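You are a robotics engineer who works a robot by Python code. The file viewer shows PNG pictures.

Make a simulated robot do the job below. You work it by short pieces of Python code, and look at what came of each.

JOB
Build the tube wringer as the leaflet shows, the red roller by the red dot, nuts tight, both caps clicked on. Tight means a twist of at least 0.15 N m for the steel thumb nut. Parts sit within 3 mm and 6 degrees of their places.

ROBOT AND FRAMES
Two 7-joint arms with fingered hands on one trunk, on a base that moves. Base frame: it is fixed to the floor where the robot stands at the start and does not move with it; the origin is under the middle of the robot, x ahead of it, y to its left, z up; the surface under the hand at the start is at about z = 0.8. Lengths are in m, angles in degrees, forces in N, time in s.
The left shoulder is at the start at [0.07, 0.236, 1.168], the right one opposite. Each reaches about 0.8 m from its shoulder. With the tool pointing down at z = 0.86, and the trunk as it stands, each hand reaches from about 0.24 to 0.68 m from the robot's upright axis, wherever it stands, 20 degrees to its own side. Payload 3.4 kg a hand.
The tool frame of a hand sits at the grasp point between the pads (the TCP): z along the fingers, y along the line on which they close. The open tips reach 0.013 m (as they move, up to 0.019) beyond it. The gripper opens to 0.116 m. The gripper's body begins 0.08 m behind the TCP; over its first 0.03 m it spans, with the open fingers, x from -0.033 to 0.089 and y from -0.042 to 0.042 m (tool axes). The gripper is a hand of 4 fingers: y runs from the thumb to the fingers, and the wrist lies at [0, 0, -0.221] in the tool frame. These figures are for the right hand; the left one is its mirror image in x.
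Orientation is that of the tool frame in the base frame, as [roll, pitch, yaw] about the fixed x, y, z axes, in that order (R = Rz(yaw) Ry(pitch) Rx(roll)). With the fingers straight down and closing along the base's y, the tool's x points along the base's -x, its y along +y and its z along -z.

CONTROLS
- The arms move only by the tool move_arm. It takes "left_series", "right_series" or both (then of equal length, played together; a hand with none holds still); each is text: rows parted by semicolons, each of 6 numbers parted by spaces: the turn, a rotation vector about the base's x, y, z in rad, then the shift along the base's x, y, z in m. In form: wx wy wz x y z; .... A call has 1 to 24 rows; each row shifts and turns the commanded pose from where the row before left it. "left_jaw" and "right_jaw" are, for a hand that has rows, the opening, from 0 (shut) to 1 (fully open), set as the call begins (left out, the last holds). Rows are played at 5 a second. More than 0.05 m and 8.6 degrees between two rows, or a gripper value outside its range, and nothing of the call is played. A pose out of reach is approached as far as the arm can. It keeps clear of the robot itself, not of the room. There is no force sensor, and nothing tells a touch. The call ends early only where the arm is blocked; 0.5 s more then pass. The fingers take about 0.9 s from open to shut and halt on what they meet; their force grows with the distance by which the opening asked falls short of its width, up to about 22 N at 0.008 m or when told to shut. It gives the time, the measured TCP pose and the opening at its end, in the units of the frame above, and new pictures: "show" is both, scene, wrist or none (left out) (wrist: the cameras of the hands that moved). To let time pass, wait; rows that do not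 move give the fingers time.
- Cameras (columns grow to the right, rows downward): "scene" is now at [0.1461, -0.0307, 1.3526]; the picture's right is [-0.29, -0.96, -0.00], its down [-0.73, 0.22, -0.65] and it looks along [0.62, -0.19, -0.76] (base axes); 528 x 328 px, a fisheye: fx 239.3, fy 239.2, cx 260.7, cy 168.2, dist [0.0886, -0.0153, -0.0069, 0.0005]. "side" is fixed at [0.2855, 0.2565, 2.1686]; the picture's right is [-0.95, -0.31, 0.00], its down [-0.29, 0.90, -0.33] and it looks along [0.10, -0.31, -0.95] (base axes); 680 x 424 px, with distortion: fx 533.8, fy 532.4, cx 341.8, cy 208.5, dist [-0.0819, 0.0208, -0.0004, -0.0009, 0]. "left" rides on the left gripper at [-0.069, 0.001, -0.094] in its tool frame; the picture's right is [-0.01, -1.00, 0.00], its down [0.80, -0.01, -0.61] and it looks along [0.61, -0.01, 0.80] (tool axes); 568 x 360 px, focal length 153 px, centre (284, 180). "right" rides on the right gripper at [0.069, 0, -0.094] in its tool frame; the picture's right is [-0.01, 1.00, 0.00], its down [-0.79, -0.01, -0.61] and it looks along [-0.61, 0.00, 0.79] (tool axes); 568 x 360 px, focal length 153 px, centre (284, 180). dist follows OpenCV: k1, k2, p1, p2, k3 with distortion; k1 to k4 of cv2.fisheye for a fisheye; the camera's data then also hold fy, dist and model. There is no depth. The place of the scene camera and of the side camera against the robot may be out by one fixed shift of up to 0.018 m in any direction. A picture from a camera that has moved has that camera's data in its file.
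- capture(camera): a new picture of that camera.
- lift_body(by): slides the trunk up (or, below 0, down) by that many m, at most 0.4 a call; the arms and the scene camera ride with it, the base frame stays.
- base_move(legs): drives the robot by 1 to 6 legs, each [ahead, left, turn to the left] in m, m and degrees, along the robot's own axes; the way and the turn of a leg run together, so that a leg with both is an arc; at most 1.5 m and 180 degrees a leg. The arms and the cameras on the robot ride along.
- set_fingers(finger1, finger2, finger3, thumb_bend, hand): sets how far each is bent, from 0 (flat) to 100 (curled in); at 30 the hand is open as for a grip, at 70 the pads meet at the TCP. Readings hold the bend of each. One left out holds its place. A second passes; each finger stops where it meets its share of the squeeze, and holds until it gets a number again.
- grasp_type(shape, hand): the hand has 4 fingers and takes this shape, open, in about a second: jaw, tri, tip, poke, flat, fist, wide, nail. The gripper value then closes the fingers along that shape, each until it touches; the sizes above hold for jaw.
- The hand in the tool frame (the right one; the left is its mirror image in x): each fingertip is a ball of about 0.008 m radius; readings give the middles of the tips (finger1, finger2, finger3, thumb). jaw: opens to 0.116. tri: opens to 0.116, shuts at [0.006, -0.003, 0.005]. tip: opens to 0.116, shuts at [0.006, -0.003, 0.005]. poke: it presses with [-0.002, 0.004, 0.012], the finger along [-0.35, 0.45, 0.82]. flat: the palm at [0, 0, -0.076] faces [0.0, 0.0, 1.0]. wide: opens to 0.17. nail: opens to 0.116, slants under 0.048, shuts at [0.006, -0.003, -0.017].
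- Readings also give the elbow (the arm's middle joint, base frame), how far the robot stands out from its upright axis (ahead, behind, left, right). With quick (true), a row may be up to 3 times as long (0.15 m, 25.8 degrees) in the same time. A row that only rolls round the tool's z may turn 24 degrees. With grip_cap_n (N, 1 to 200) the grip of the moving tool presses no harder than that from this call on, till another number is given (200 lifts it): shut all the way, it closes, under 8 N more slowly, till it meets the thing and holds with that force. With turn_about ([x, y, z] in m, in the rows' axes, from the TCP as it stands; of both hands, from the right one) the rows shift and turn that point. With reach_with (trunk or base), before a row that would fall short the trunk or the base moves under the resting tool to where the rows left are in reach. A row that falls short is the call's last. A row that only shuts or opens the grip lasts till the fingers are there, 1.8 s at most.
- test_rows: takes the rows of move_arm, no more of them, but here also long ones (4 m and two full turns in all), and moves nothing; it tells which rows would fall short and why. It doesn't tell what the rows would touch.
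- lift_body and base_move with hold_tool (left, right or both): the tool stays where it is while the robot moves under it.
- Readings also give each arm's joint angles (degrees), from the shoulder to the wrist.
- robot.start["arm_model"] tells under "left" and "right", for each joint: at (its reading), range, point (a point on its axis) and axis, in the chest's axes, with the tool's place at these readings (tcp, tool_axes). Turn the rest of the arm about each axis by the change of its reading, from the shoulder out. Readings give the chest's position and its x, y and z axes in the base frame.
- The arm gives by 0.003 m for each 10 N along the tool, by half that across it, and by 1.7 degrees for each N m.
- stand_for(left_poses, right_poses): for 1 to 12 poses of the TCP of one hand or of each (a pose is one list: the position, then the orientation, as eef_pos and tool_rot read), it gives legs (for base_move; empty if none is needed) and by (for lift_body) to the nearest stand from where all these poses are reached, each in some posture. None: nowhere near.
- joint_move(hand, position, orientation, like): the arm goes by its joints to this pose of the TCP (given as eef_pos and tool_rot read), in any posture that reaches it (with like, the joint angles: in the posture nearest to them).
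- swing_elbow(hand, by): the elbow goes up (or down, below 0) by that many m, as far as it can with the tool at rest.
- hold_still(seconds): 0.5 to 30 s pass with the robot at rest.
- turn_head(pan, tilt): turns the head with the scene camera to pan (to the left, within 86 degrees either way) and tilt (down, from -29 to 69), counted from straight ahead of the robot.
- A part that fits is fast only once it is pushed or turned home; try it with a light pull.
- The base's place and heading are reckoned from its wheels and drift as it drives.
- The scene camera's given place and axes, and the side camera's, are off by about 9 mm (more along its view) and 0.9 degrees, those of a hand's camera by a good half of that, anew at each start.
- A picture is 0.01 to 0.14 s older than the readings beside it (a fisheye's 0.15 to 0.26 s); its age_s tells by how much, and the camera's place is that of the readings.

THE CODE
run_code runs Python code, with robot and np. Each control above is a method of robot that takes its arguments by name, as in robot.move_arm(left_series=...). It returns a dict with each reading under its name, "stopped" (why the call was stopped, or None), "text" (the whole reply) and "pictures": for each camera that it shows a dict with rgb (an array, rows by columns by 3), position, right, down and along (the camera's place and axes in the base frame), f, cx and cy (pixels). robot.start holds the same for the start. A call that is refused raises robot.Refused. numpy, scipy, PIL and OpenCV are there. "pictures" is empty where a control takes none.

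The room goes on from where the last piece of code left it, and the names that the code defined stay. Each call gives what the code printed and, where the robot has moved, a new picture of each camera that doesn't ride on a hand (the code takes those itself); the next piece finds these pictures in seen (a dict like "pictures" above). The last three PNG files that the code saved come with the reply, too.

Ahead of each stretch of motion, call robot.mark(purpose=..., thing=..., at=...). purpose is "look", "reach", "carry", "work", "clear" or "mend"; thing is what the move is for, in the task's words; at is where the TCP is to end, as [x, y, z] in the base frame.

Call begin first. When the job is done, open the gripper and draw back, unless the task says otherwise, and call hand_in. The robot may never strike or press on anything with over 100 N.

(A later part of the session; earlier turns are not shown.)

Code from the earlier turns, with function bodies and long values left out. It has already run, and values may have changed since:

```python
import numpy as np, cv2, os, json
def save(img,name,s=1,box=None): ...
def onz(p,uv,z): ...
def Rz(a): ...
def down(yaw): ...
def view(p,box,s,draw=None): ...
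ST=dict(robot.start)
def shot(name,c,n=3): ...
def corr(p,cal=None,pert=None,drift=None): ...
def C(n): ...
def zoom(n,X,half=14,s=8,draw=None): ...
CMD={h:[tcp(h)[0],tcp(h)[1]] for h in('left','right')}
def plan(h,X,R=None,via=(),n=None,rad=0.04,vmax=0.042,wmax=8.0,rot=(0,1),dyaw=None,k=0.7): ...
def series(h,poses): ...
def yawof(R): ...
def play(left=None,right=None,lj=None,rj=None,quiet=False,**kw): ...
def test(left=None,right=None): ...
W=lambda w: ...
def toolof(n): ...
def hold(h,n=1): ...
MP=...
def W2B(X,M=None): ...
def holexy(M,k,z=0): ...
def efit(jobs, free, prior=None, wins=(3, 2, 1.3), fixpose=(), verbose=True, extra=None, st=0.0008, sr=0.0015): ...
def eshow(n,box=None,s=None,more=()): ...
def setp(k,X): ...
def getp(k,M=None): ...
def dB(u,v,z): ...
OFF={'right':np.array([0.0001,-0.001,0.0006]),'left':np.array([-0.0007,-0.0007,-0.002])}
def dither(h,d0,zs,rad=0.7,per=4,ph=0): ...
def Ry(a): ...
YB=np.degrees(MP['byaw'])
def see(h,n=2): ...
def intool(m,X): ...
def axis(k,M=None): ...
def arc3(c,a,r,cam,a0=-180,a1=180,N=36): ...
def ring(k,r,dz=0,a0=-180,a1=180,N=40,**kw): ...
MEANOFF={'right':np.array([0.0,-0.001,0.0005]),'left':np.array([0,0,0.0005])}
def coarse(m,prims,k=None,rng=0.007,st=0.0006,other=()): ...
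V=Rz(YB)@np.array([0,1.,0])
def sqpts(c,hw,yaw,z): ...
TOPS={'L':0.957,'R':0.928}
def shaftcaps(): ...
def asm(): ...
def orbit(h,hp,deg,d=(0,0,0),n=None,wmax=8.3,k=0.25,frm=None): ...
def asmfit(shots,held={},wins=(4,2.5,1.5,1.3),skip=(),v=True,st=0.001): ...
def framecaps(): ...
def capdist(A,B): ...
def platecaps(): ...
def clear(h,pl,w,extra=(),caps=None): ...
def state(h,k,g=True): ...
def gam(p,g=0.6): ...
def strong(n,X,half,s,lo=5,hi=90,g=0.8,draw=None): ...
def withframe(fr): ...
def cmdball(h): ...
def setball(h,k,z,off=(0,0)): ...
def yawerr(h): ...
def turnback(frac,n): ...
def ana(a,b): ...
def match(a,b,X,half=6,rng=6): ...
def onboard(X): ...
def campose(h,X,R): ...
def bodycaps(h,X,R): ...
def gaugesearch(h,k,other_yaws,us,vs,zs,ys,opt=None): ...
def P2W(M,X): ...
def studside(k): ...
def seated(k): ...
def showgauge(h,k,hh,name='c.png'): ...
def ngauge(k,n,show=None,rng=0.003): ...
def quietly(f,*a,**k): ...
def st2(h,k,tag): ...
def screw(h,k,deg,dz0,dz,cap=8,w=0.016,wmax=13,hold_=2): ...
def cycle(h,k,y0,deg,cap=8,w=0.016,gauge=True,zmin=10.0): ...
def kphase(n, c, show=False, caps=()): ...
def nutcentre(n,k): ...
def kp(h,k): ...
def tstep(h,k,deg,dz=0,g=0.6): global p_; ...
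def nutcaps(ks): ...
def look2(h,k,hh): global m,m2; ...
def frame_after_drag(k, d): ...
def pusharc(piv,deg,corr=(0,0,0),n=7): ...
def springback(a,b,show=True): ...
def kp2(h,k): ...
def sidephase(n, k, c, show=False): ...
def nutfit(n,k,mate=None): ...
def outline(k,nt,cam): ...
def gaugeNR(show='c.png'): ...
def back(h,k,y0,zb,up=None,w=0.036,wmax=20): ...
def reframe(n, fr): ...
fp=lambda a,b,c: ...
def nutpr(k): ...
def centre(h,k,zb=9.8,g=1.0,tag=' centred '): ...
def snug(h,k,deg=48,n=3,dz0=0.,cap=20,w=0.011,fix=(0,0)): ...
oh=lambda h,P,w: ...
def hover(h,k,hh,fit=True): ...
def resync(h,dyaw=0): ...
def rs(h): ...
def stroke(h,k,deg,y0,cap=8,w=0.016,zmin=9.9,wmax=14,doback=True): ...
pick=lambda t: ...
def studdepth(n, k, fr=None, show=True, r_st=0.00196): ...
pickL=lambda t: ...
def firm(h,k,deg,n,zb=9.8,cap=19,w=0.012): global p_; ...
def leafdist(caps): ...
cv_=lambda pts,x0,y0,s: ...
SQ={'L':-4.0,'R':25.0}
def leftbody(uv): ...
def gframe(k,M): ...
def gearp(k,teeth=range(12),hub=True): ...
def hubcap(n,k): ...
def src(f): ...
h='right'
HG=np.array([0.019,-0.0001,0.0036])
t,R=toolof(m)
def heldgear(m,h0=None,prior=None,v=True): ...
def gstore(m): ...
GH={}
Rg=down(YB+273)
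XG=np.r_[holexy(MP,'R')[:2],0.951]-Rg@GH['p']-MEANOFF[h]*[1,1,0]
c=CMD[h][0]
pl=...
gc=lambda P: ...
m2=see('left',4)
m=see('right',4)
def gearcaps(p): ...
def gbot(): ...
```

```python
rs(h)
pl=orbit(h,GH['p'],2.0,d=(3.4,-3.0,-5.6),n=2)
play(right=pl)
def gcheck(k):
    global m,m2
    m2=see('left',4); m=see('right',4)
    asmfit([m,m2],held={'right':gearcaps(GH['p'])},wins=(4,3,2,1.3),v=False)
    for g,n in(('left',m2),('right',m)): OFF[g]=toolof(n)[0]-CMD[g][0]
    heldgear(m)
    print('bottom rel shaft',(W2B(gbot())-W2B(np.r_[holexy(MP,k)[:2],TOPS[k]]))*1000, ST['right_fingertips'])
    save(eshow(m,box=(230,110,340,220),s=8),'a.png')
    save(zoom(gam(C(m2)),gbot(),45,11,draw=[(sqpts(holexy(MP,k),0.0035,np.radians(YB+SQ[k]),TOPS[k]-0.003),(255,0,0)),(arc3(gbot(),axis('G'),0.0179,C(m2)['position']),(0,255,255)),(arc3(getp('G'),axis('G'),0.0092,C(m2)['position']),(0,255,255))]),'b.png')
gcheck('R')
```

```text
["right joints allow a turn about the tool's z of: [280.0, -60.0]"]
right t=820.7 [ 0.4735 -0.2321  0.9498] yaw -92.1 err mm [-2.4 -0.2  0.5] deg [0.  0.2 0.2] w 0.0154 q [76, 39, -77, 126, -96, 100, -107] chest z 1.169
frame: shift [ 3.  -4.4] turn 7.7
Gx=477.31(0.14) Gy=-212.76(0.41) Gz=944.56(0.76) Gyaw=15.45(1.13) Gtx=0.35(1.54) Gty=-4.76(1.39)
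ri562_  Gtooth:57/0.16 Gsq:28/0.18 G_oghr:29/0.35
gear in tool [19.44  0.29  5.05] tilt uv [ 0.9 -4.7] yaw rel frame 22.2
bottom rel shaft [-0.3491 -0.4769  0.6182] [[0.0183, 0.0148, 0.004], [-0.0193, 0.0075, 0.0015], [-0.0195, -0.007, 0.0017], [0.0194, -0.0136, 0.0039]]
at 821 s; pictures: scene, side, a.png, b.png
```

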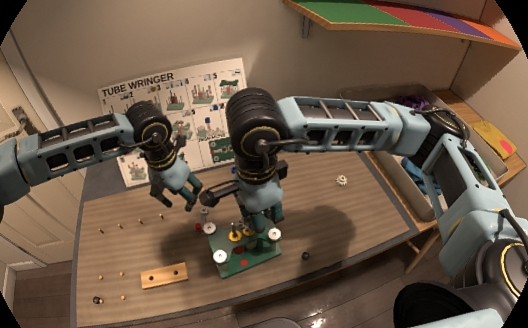

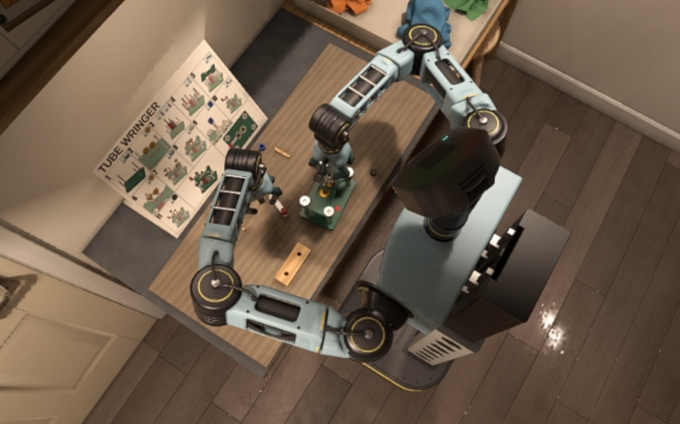

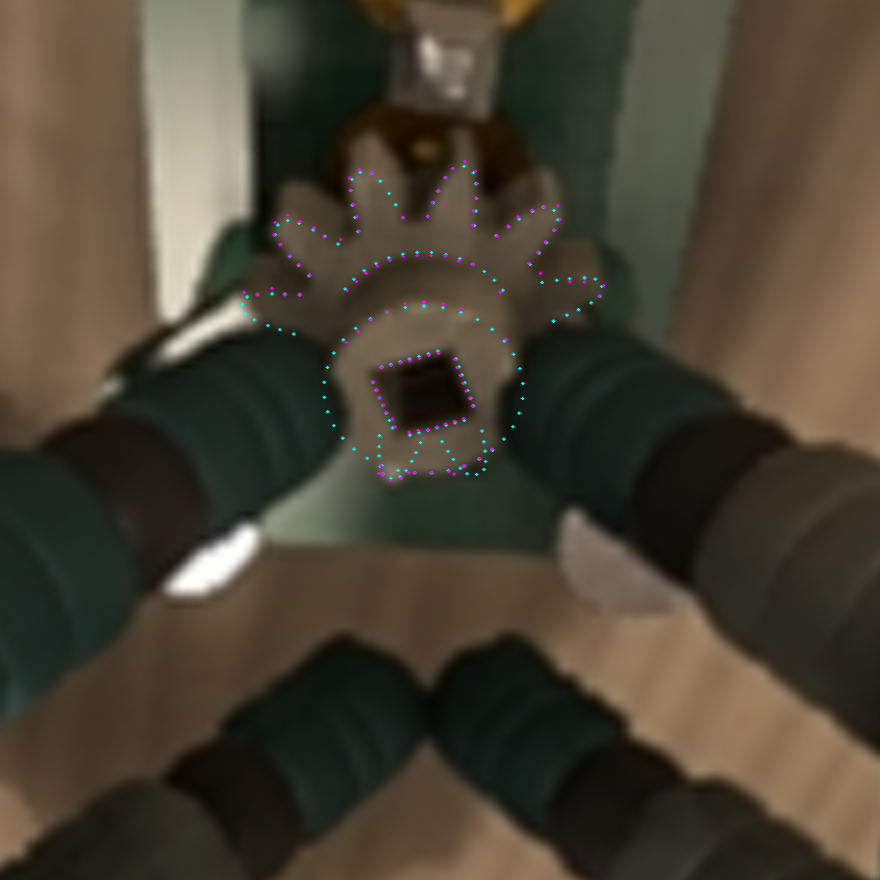

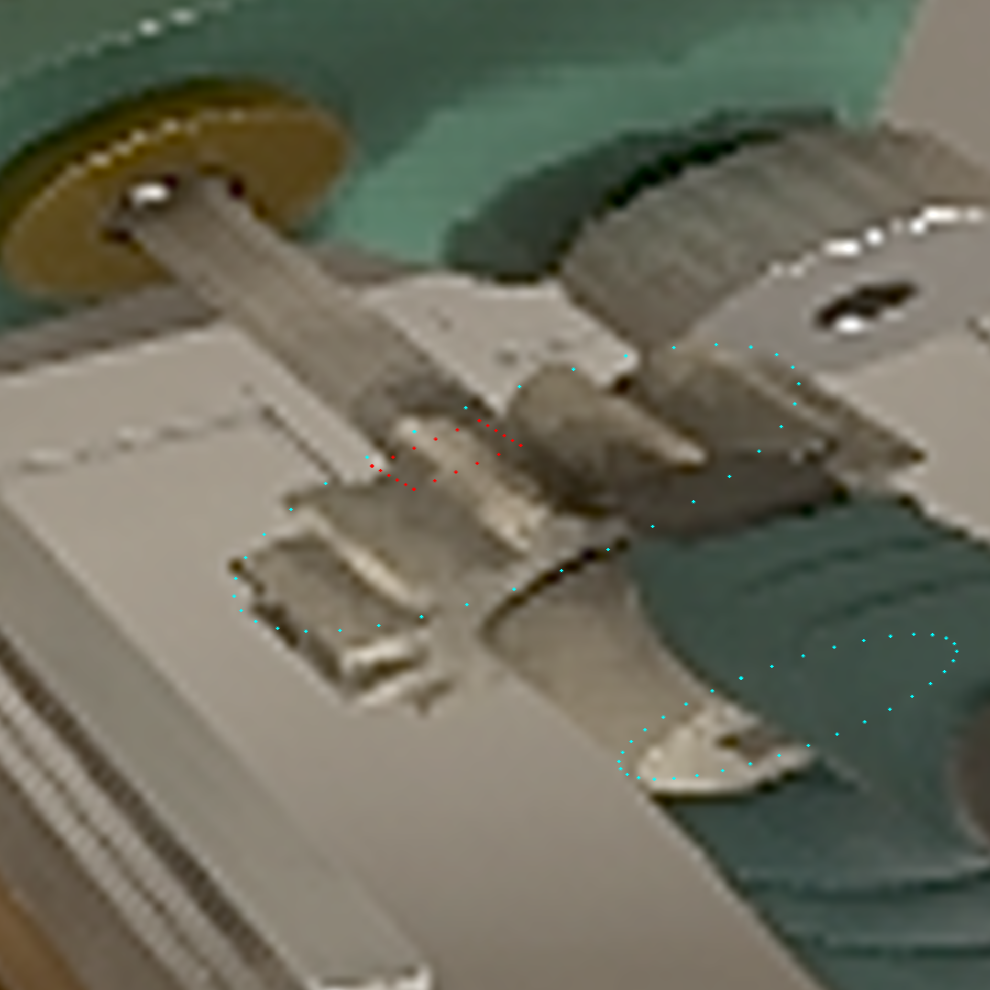

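```python
rs(h)
play(right=dither(h,(0.2,0.2),[-2,-3.7,-5.3,-7,-9.5],rad=0.6))
gcheck('R')
```

```text
["right joints allow a turn about the tool's z of: [280.0, -60.0]"]
right t=822.0 [ 0.4769 -0.2316  0.9398] yaw -92.0 err mm [0.8 0.1 0. ] deg [0.1 0.2 0.3] w 0.0154 q [76, 39, -78, 125, -97, 99, -108] chest z 1.169
frame: shift [ 2.7 -4.5] turn 7.4
Gx=478.79(0.13) Gy=-212.86(0.41) Gz=934.55(0.75) Gyaw=15.67(1.09) Gtx=0.27(1.48) Gty=-4.28(1.28)
ri564_  Gtooth:50/0.18 Gsq:28/0.11 G_oghr:31/0.25
gear in tool [19.21  0.17  5.46] tilt uv [ 0.8 -4.2] yaw rel frame 22.7
bottom rel shaft [ 1.555  -0.4542 -9.4091] [[0.0183, 0.0148, 0.004], [-0.0193, 0.0075, 0.0015], [-0.0195, -0.007, 0.0017], [0.0194, -0.0136, 0.0039]]
at 822 s; pictures: scene, side, a.png, b.png
```

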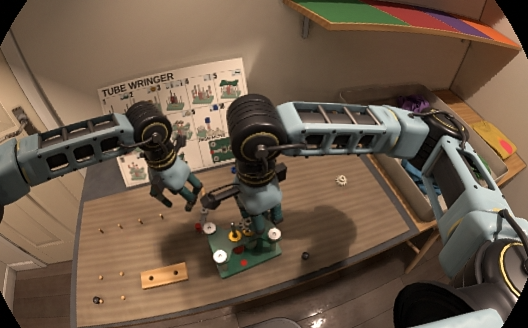

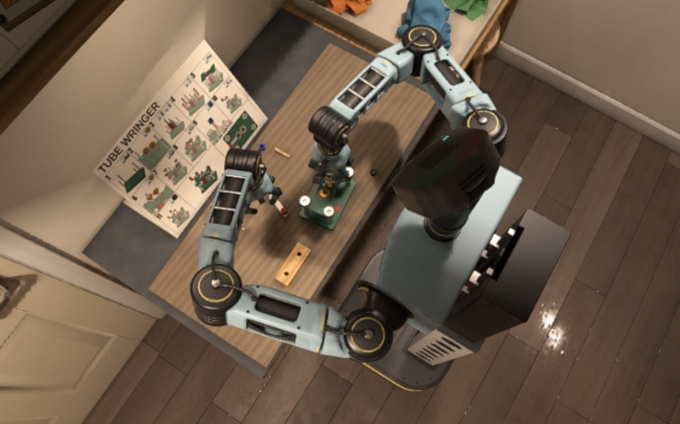

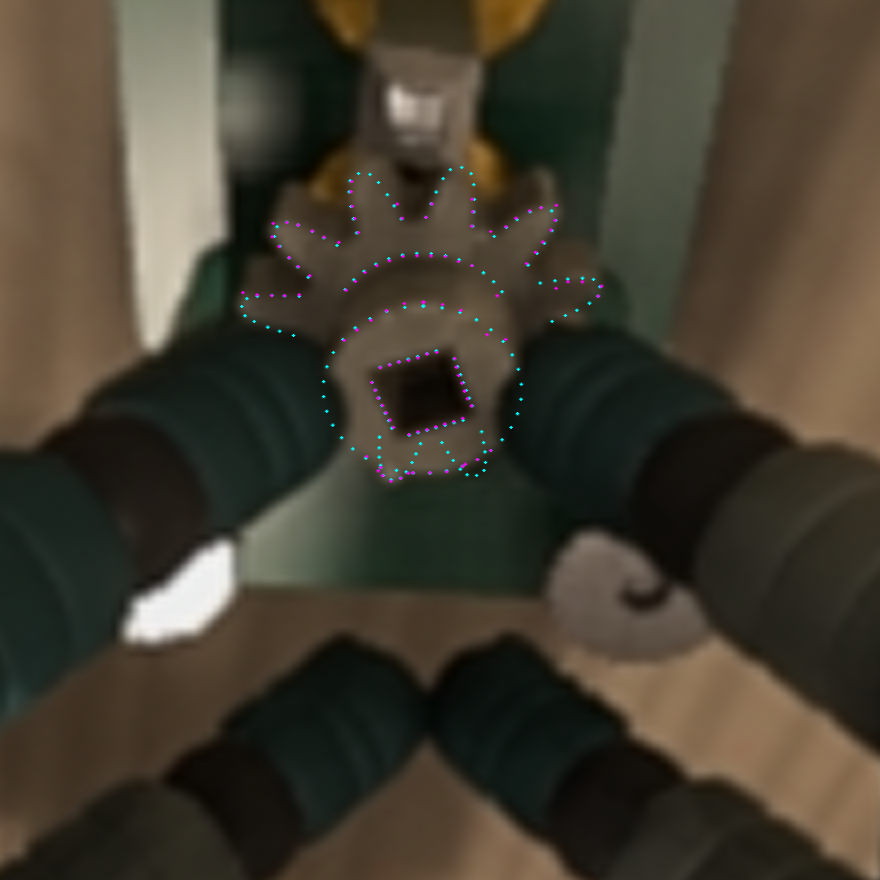

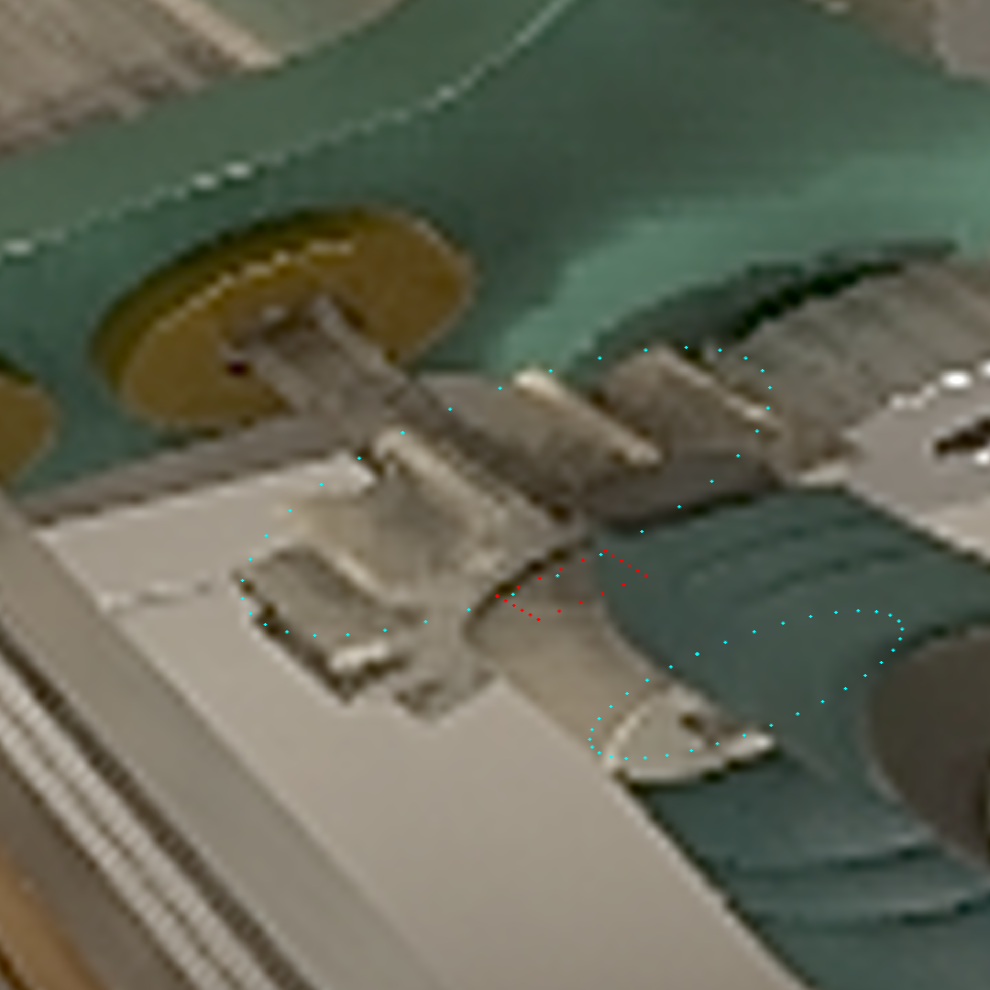

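```python
rs(h)
play(right=plan(h,CMD[h][0]+dB(-1.2,0.9,-14.3),n=3,k=0.4))
gcheck('R')
```

```text
["right joints allow a turn about the tool's z of: [280.0, -60.0]"]
right t=823.0 [ 0.4745 -0.2314  0.9265] yaw -92.0 err mm [-0.5 -0.7  1. ] deg [0.  0.1 0.3] w 0.0154 q [74, 40, -79, 126, -100, 98, -108] chest z 1.169
frame: shift [ 2.2 -5. ] turn 7.5
Gx=475.79(0.14) Gy=-212.53(0.43) Gz=921.55(0.82) Gyaw=15.46(0.91) Gtx=0.59(1.28) Gty=-2.46(1.10)
ri566_  Gtooth:38/0.13 Gsq:24/0.11 G_oghr:24/0.22
gear in tool [19.65  0.26  5.02] tilt uv [ 0.9 -2.4] yaw rel frame 22.4
bottom rel shaft [ -1.1623  -0.4697 -22.4306] [[0.0183, 0.0148, 0.004], [-0.0193, 0.0075, 0.0015], [-0.0195, -0.007, 0.0017], [0.0194, -0.0136, 0.0039]]
at 823 s; pictures: scene, side, a.png, b.png
```

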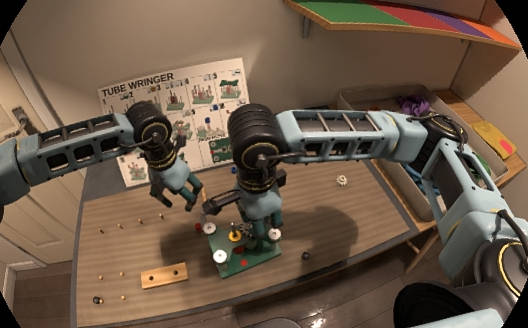

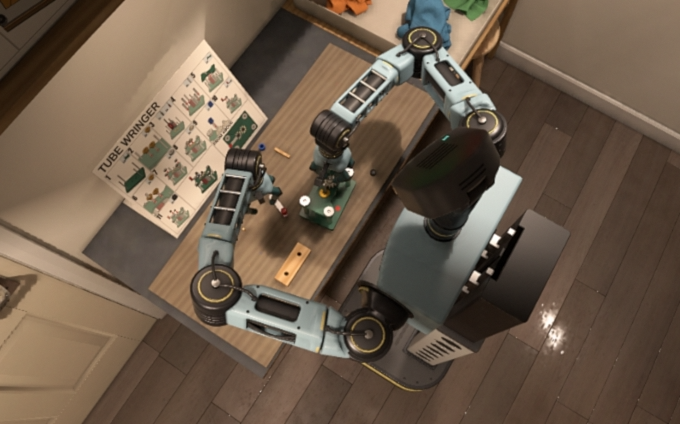

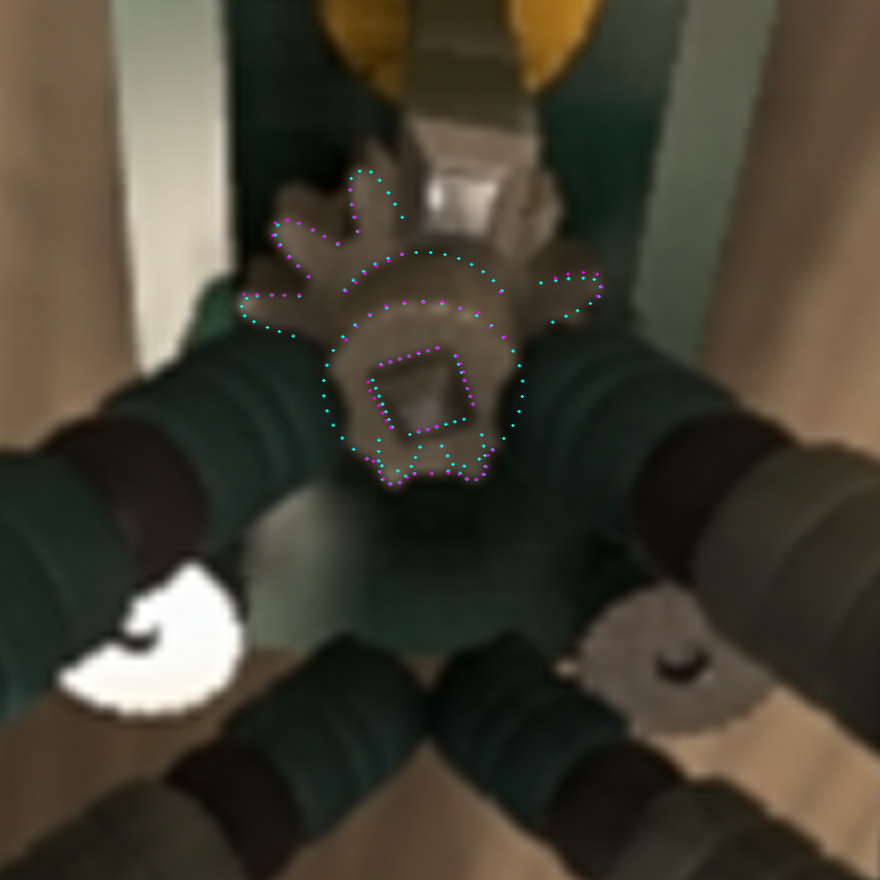

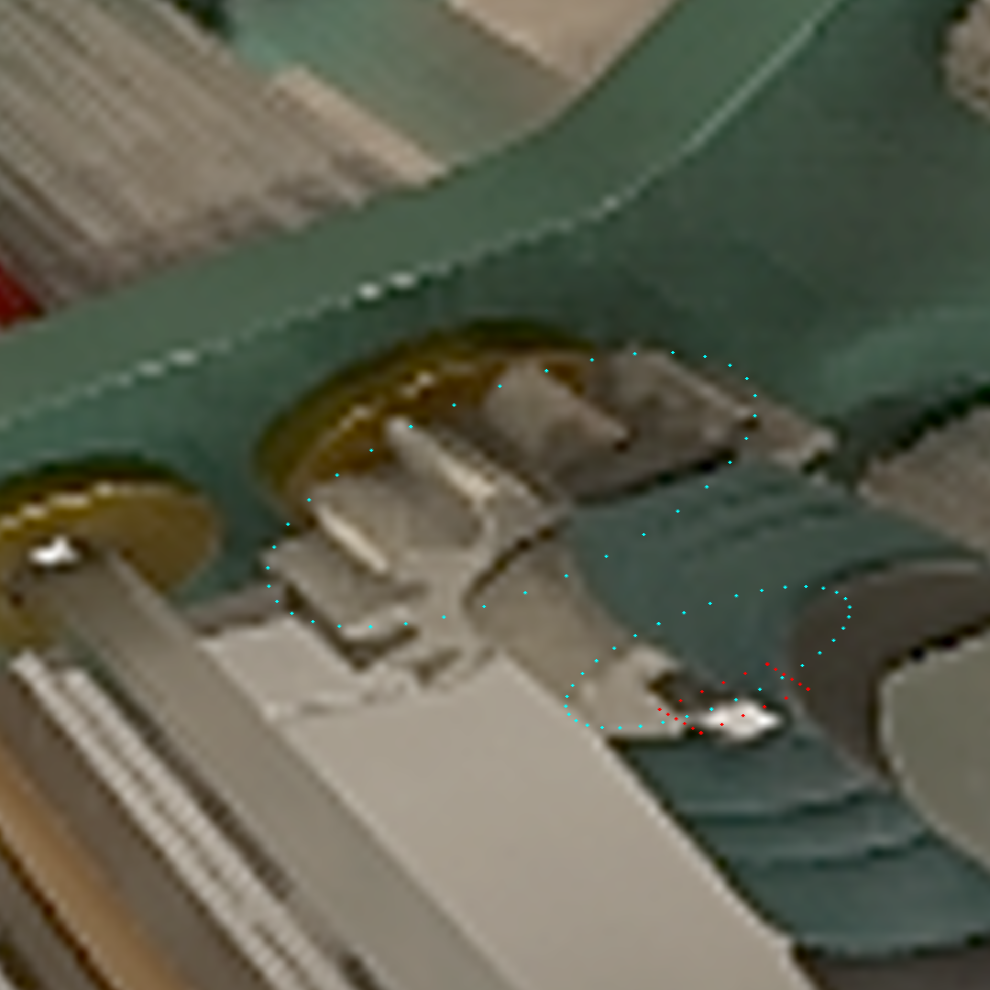

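```python
p=C('ri560_'); X=onz(p,(220+692/8,100+1127/8),0.8247); print(X)
ms=see('scene',3) if False else None
r=robot.capture(camera='scene'); ps=r['pictures']['scene']; r=robot.capture(camera='side'); pd=r['pictures']['side']
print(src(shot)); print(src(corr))
save(view(gam(C('ri560_')),(200,180,440,330),5),'a.png')
save(view(ps,(300,80,500,260),5),'b.png'); save(view(pd,(300,0,520,140),5),'c.png')
```

```text
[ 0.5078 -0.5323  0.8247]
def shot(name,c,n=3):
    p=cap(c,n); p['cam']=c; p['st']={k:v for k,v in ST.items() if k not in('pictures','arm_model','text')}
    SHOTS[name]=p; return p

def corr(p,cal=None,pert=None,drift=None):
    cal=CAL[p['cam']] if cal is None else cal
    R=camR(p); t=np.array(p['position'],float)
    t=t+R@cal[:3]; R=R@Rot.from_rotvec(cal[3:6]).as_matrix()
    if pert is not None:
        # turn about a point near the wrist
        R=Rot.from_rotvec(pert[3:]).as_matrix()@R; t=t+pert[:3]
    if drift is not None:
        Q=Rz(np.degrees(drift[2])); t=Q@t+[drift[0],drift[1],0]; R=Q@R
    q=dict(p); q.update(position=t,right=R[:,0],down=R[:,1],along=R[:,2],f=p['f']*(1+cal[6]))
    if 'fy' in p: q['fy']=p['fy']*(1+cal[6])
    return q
at 823 s; pictures: a.png, b.png, c.png
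```

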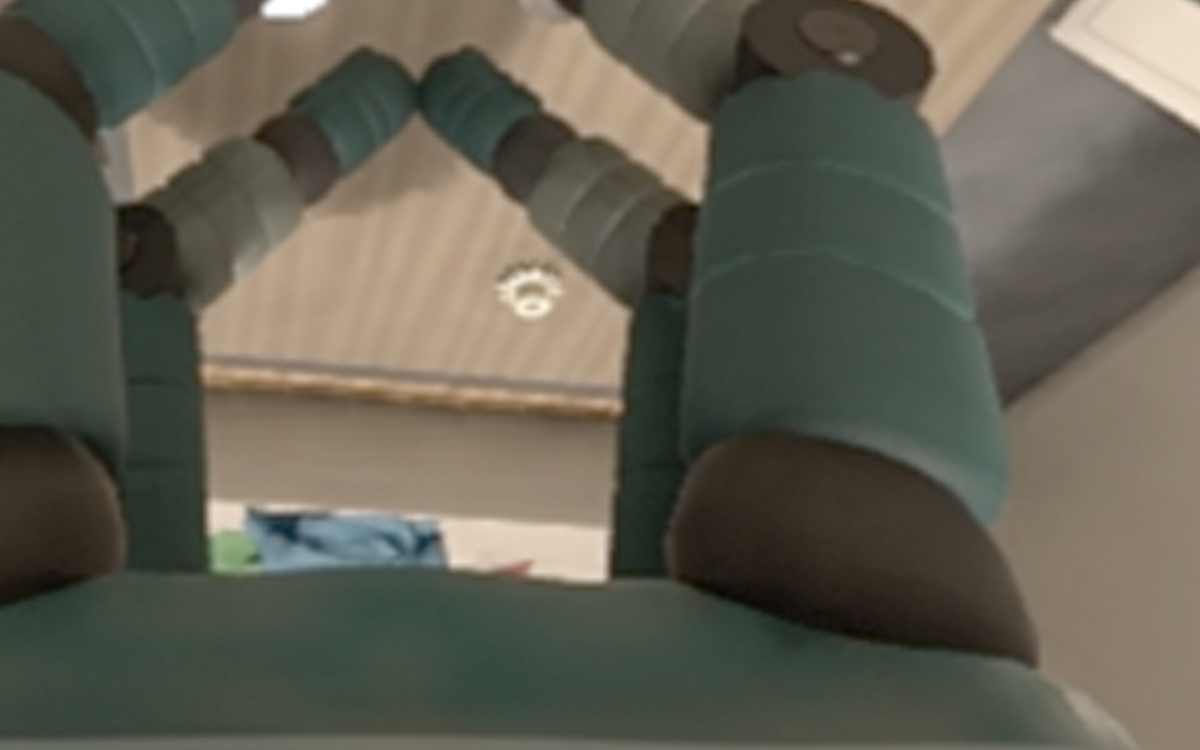

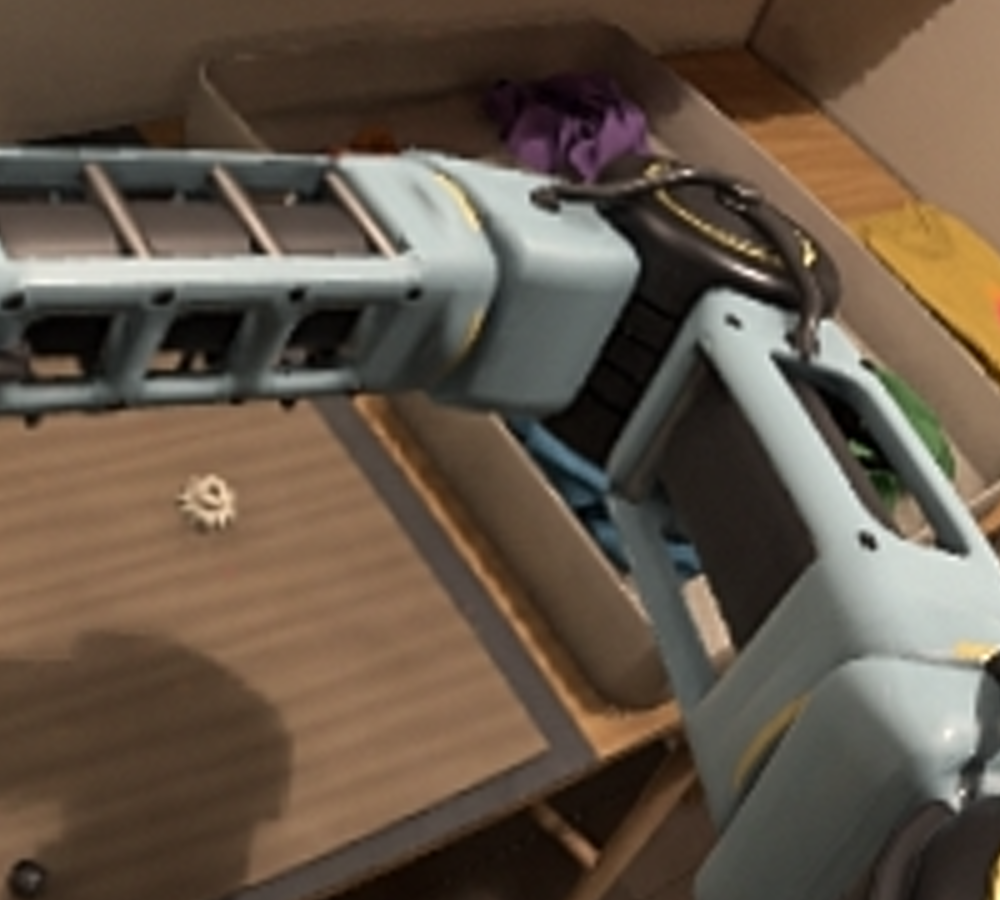

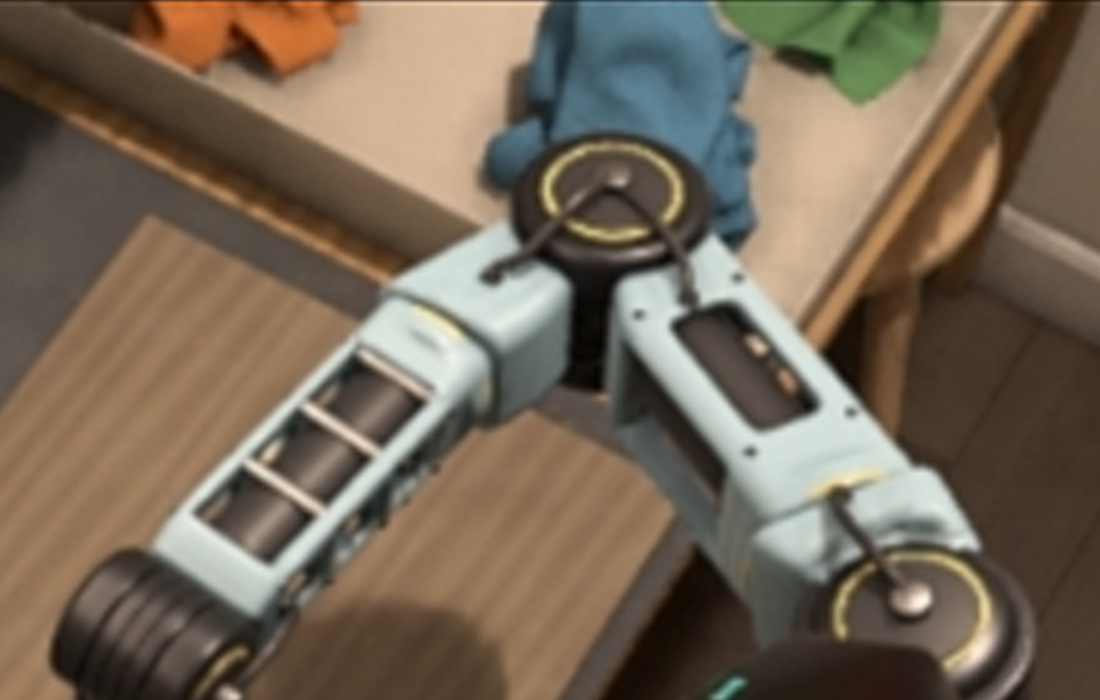

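```python
rs(h)
GB=np.array([0.5075,-0.5315,0.8247])
robot.mark(purpose='clear',thing='gear',at=(CMD[h][0]+[0,0,0.03]).tolist())
play(right=hold(h,2),rj=W(0.0215),quiet=True)
play(right=plan(h,CMD[h][0]+dB(0,0,26),n=2,k=0.3))
m2=see('left',4); m=see('right',4)
save(zoom(gam(C(m2)),np.r_[holexy(MP,'R')[:2],0.91],45,11),'b.png')
save(zoom(gam(C(m)),np.r_[holexy(MP,'R')[:2],0.91],45,11),'a.png')
```

```text
["right joints allow a turn about the tool's z of: [280.0, -60.0]"]
["right joints allow a turn about the tool's z of: [280.0, -60.0]"]
right t=825.3 [ 0.4749 -0.2317  0.9536] yaw -92.0 err mm [-0.1 -1.   2.1] deg [0.1 0.1 0.3] w 0.0203 q [77, 39, -76, 126, -95, 100, -107] chest z 1.169
at 825 s; pictures: scene, side, b.png, a.png
```

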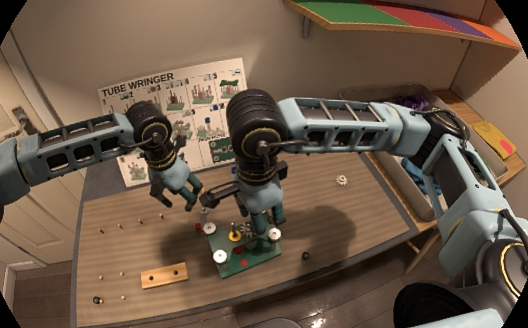

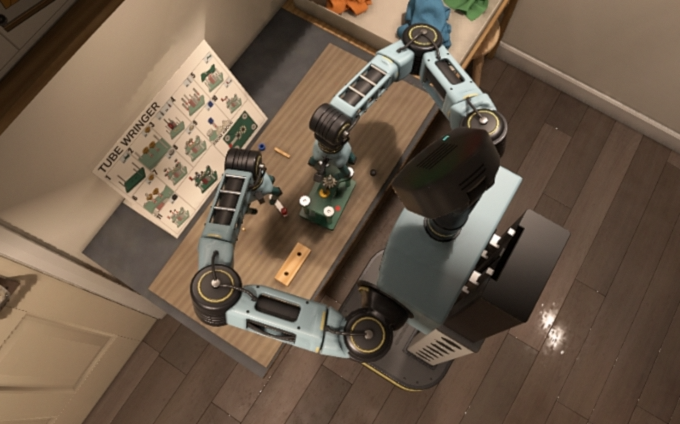

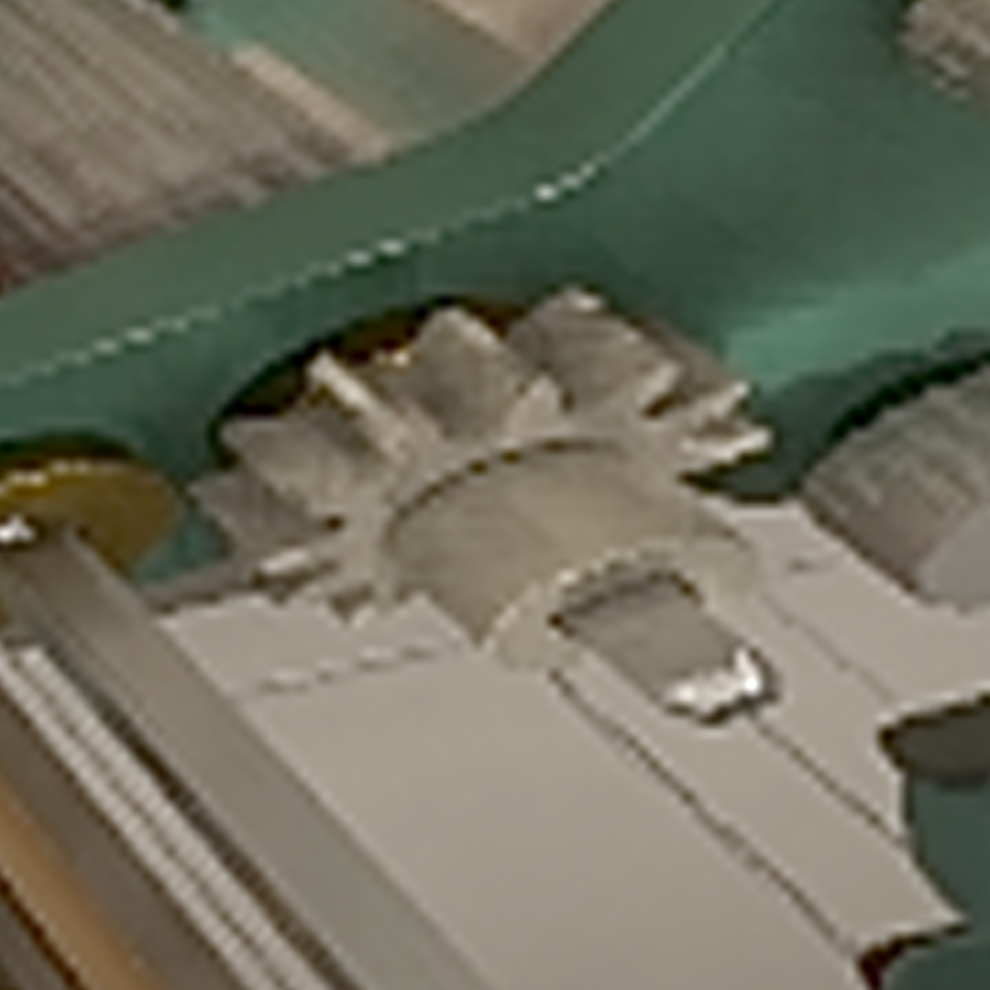

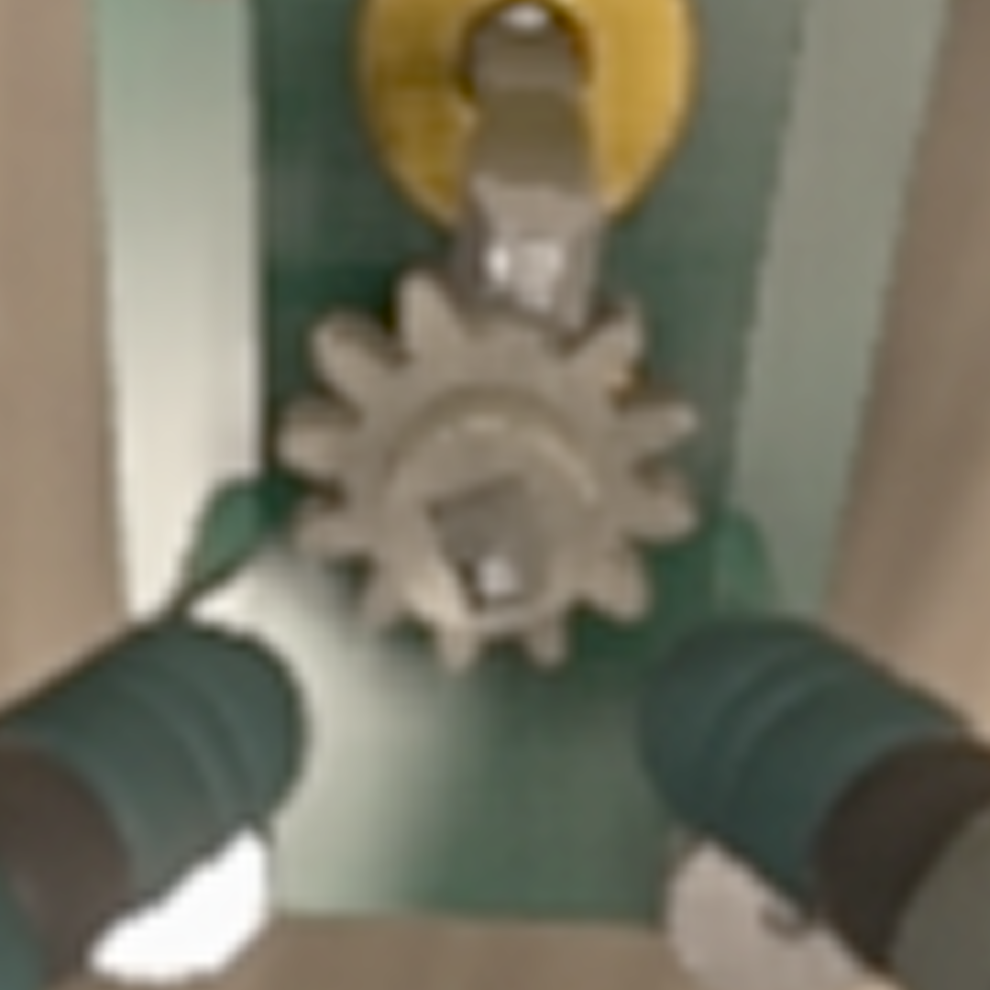

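```python
gearw=lambda k:[(np.r_[holexy(MP,k)[:2]+0.012*np.array([np.cos(a),np.sin(a)]),0.9035],np.r_[holexy(MP,k)[:2]+0.012*np.array([np.cos(a),np.sin(a)]),0.905],0.006,0.006) for a in np.arange(0,6.28,0.52)]+[(np.r_[holexy(MP,k)[:2],0.905],np.r_[holexy(MP,k)[:2],0.912],0.0095,0.0095)]
GEARS=['R']
_asm0=asm
def asm(): return _asm0()+[c for k in GEARS for c in gearw(k)]
asmfit([m,m2],wins=(3,2,1.3))
setp('GA',np.r_[holexy(MP,'R')[:2],0.9175]); MP['GAyaw']=np.radians(YB+22); MP['GAtx']=MP['GAty']=0
efit({m:(gearp('GA'),hubcap(m,'GA'),shaftcaps())},['GAx','GAy','GAz','GAyaw'],prior=dict(GAyaw=0.2,GAz=0.001),fixpose=[m],wins=(2,1.5,1.2))
print((W2B(getp('GA'))*1000).round(2),np.degrees(MP['GAyaw'])-YB)
save(eshow(m),'a.png')
rs(h)
Rb=down(114); XB=np.r_[GB[:2],0.8247+0.0205]-Rb@np.array([0.019,0,0])-MEANOFF[h]
c=CMD[h][0]
pl=plan(h,XB,Rb,via=[c-0.08*V+[0,0,0.0],np.r_[XB[:2]+0.03*V[:2],0.90]],rad=0.06,dyaw=-154,rot=(0.05,0.95),wmax=15)
print(len(pl),clear(h,pl,0.024))
print(robot.test_rows(right_series=series(h,pl))['text'])
```

```text
bx=479.38(0.75) by=-195.00(0.75) byaw=-6.96(0.12)
ri568_ pert [ 0.84 -0.27 -0.2 ] [-0.   -0.03  0.05] sd [0.75 0.75 0.23] pw:50/0.18 pb:27/0.14 psh:26/0.12 eu1:41/0.11 eu-1:45/0.14 bush:4/0.06
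le567_ pert [-0.87  0.22 -1.25] [ 0.02 -0.03 -0.06] sd [0.75 0.75 0.34] pw:26/0.27 pa:2/0.17 pb:6/0.04 psh:14/0.39 eu1:40/0.09 eu-1:15/0.60 ev-1:25/0.37 bush:4/0.86
frame: shift [ 2.9 -3.9] turn 7.4
GAx=476.84(0.17) GAy=-210.93(0.37) GAz=917.82(0.85) GAyaw=16.29(0.59)
ri568_  GAtooth:94/0.16 GA_oghr:43/0.28
[ -0.59 -16.12  93.46] 23.249751498891108
   resync [ 0.1 -0.9 -0.8]
16 [16, 24, 27, 30, 39, 49, 65, 84, 105, 120, 138, 156, 172, 183, 192, 197]
every row is in reach
right fingertips at the last pose, as now bent (base frame): [[0.49, -0.537, 0.84], [0.475, -0.502, 0.84], [0.509, -0.487, 0.84], [0.525, -0.522, 0.84]]
at 825 s; pictures: scene, side, a.png
```

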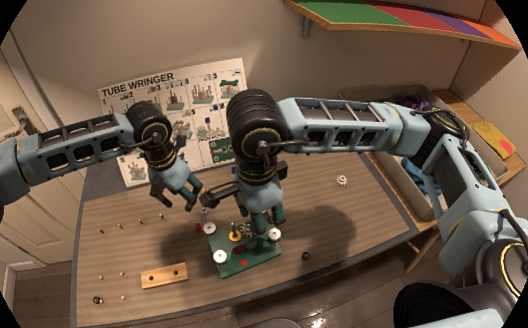

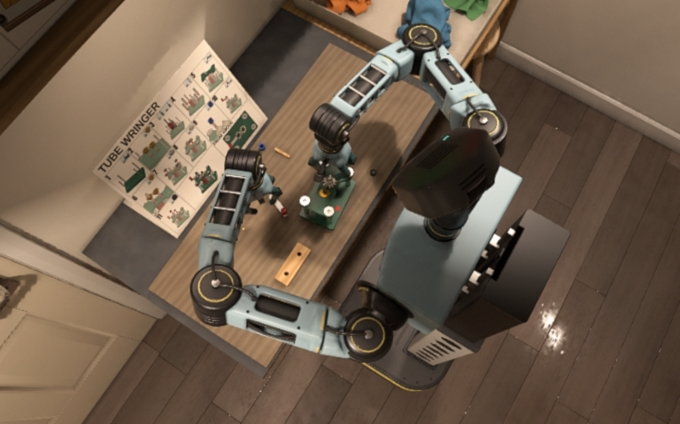

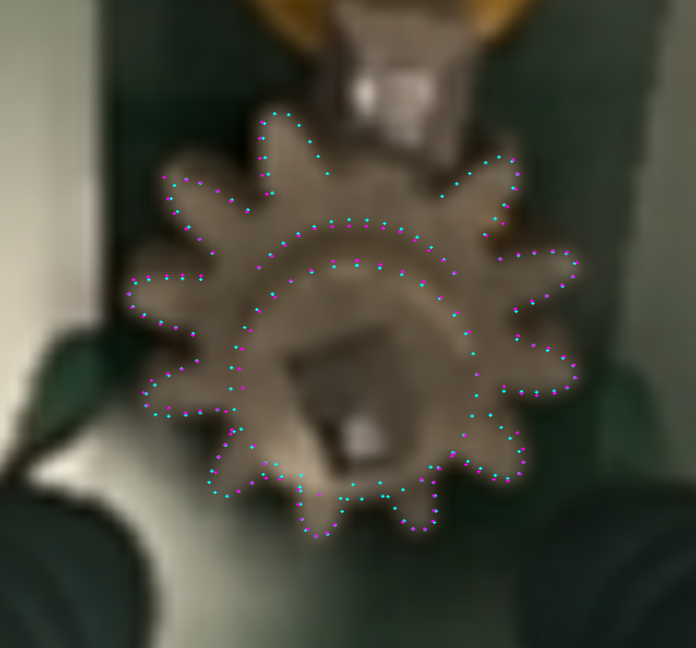

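```python
robot.mark(purpose='reach',thing='gear',at=(XB-[0,0,0.017]).tolist())
play(right=pl,rj=W(0.026),quick=True)
m=see('right',4); OFF[h]=toolof(m)[0]-CMD[h][0]
setp('G',GB); MP['Gtx']=MP['Gty']=0; MP['Gyaw']=np.radians(17)
print(coarse(m,[ring('G','ghr',N=36,feat='Y',sig=0.8)],'G',0.007))
save(zoom(gam(C(m)),getp('G'),40,12,draw=[(pr.fn(dict(MP,_cam=C(m)),C(m)['position']),(0,255,255)) for pr in gearp('G')]),'a.png')
```

```text
["right joints allow a turn about the tool's z of: [180.0, -160.0]"]
right t=829.7 [ 0.4995 -0.5137  0.8458] yaw 114.2 err mm [-0.3 -1.1  1.6] deg [ 0.  -0.1  0.2] w 0.0245 q [61, 72, -74, 104, -101, 81, -7] chest z 1.1698
[-0.0004  0.0014  0.    ]
at 830 s; pictures: scene, side, a.png
```

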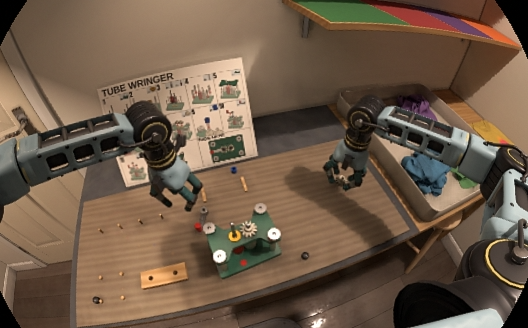

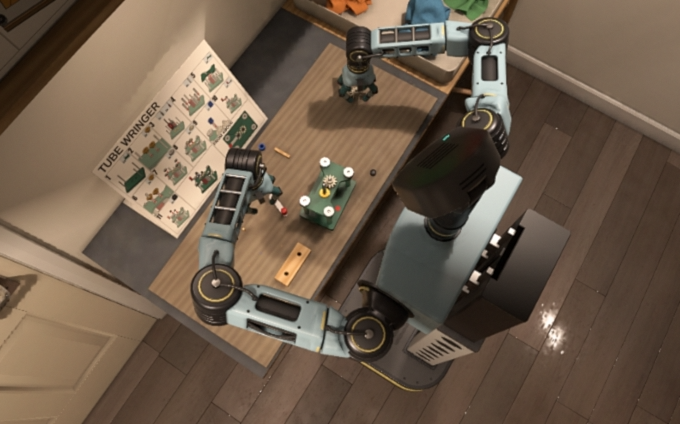

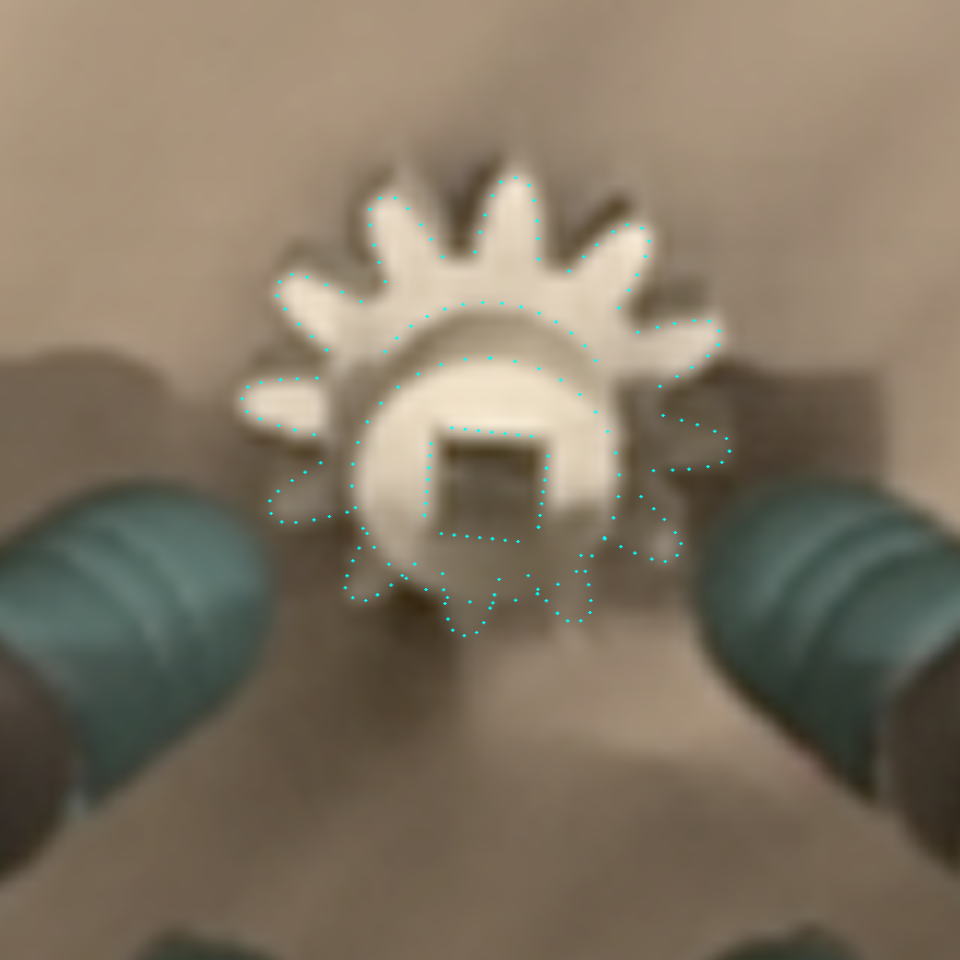

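```python
def gfit(m,v=True):
    efit({m:(gearp('G'),hubcap(m,'G'))},['Gx','Gy','Gyaw'],prior=dict(Gyaw=0.2),fixpose=[m],wins=(2,1.5,1.2),verbose=v)
    x=intool(m,getp('G')); print('in tool',(x*1000).round(2)); return x
x=gfit(m)
HG=np.array([0.019,-0.0001,0.0031])
rs(h)
c,R=CMD[h]; X=c+R@(x-HG)
play(right=plan(h,X,n=3,k=0.5),rj=W(0.0225))
m=see('right',3); x=gfit(m); print(ST['right_fingertips'])
save(zoom(gam(C(m)),getp('G'),40,12),'a.png')
```

```text
Gx=506.86(0.10) Gy=-530.04(0.10) Gyaw=17.19(0.49)
ri569_  Gtooth:117/0.13 Gsq:28/0.16 G_oghr:47/0.22
in tool [18.59 -0.11 20.97]
["right joints allow a turn about the tool's z of: [180.0, -160.0]"]
right t=830.6 [ 0.4997 -0.5126  0.8287] yaw 114.2 err mm [ 0.1 -0.3  2.4] deg [ 0.  -0.1  0.2] w 0.0216 q [59, 71, -74, 102, -103, 78, -7] chest z 1.1699
Gx=506.08(0.10) Gy=-530.00(0.10) Gyaw=17.51(0.56)
ri570_  Gtooth:77/0.20 Gsq:25/0.19 G_oghr:48/0.22
in tool [18.4   0.97  3.2 ]
[[0.0187, 0.0209, 0.0049], [-0.0188, 0.0191, 0.005], [-0.0194, -0.0198, 0.0037], [0.0186, -0.0191, 0.005]]
at 831 s; pictures: scene, side, a.png
```

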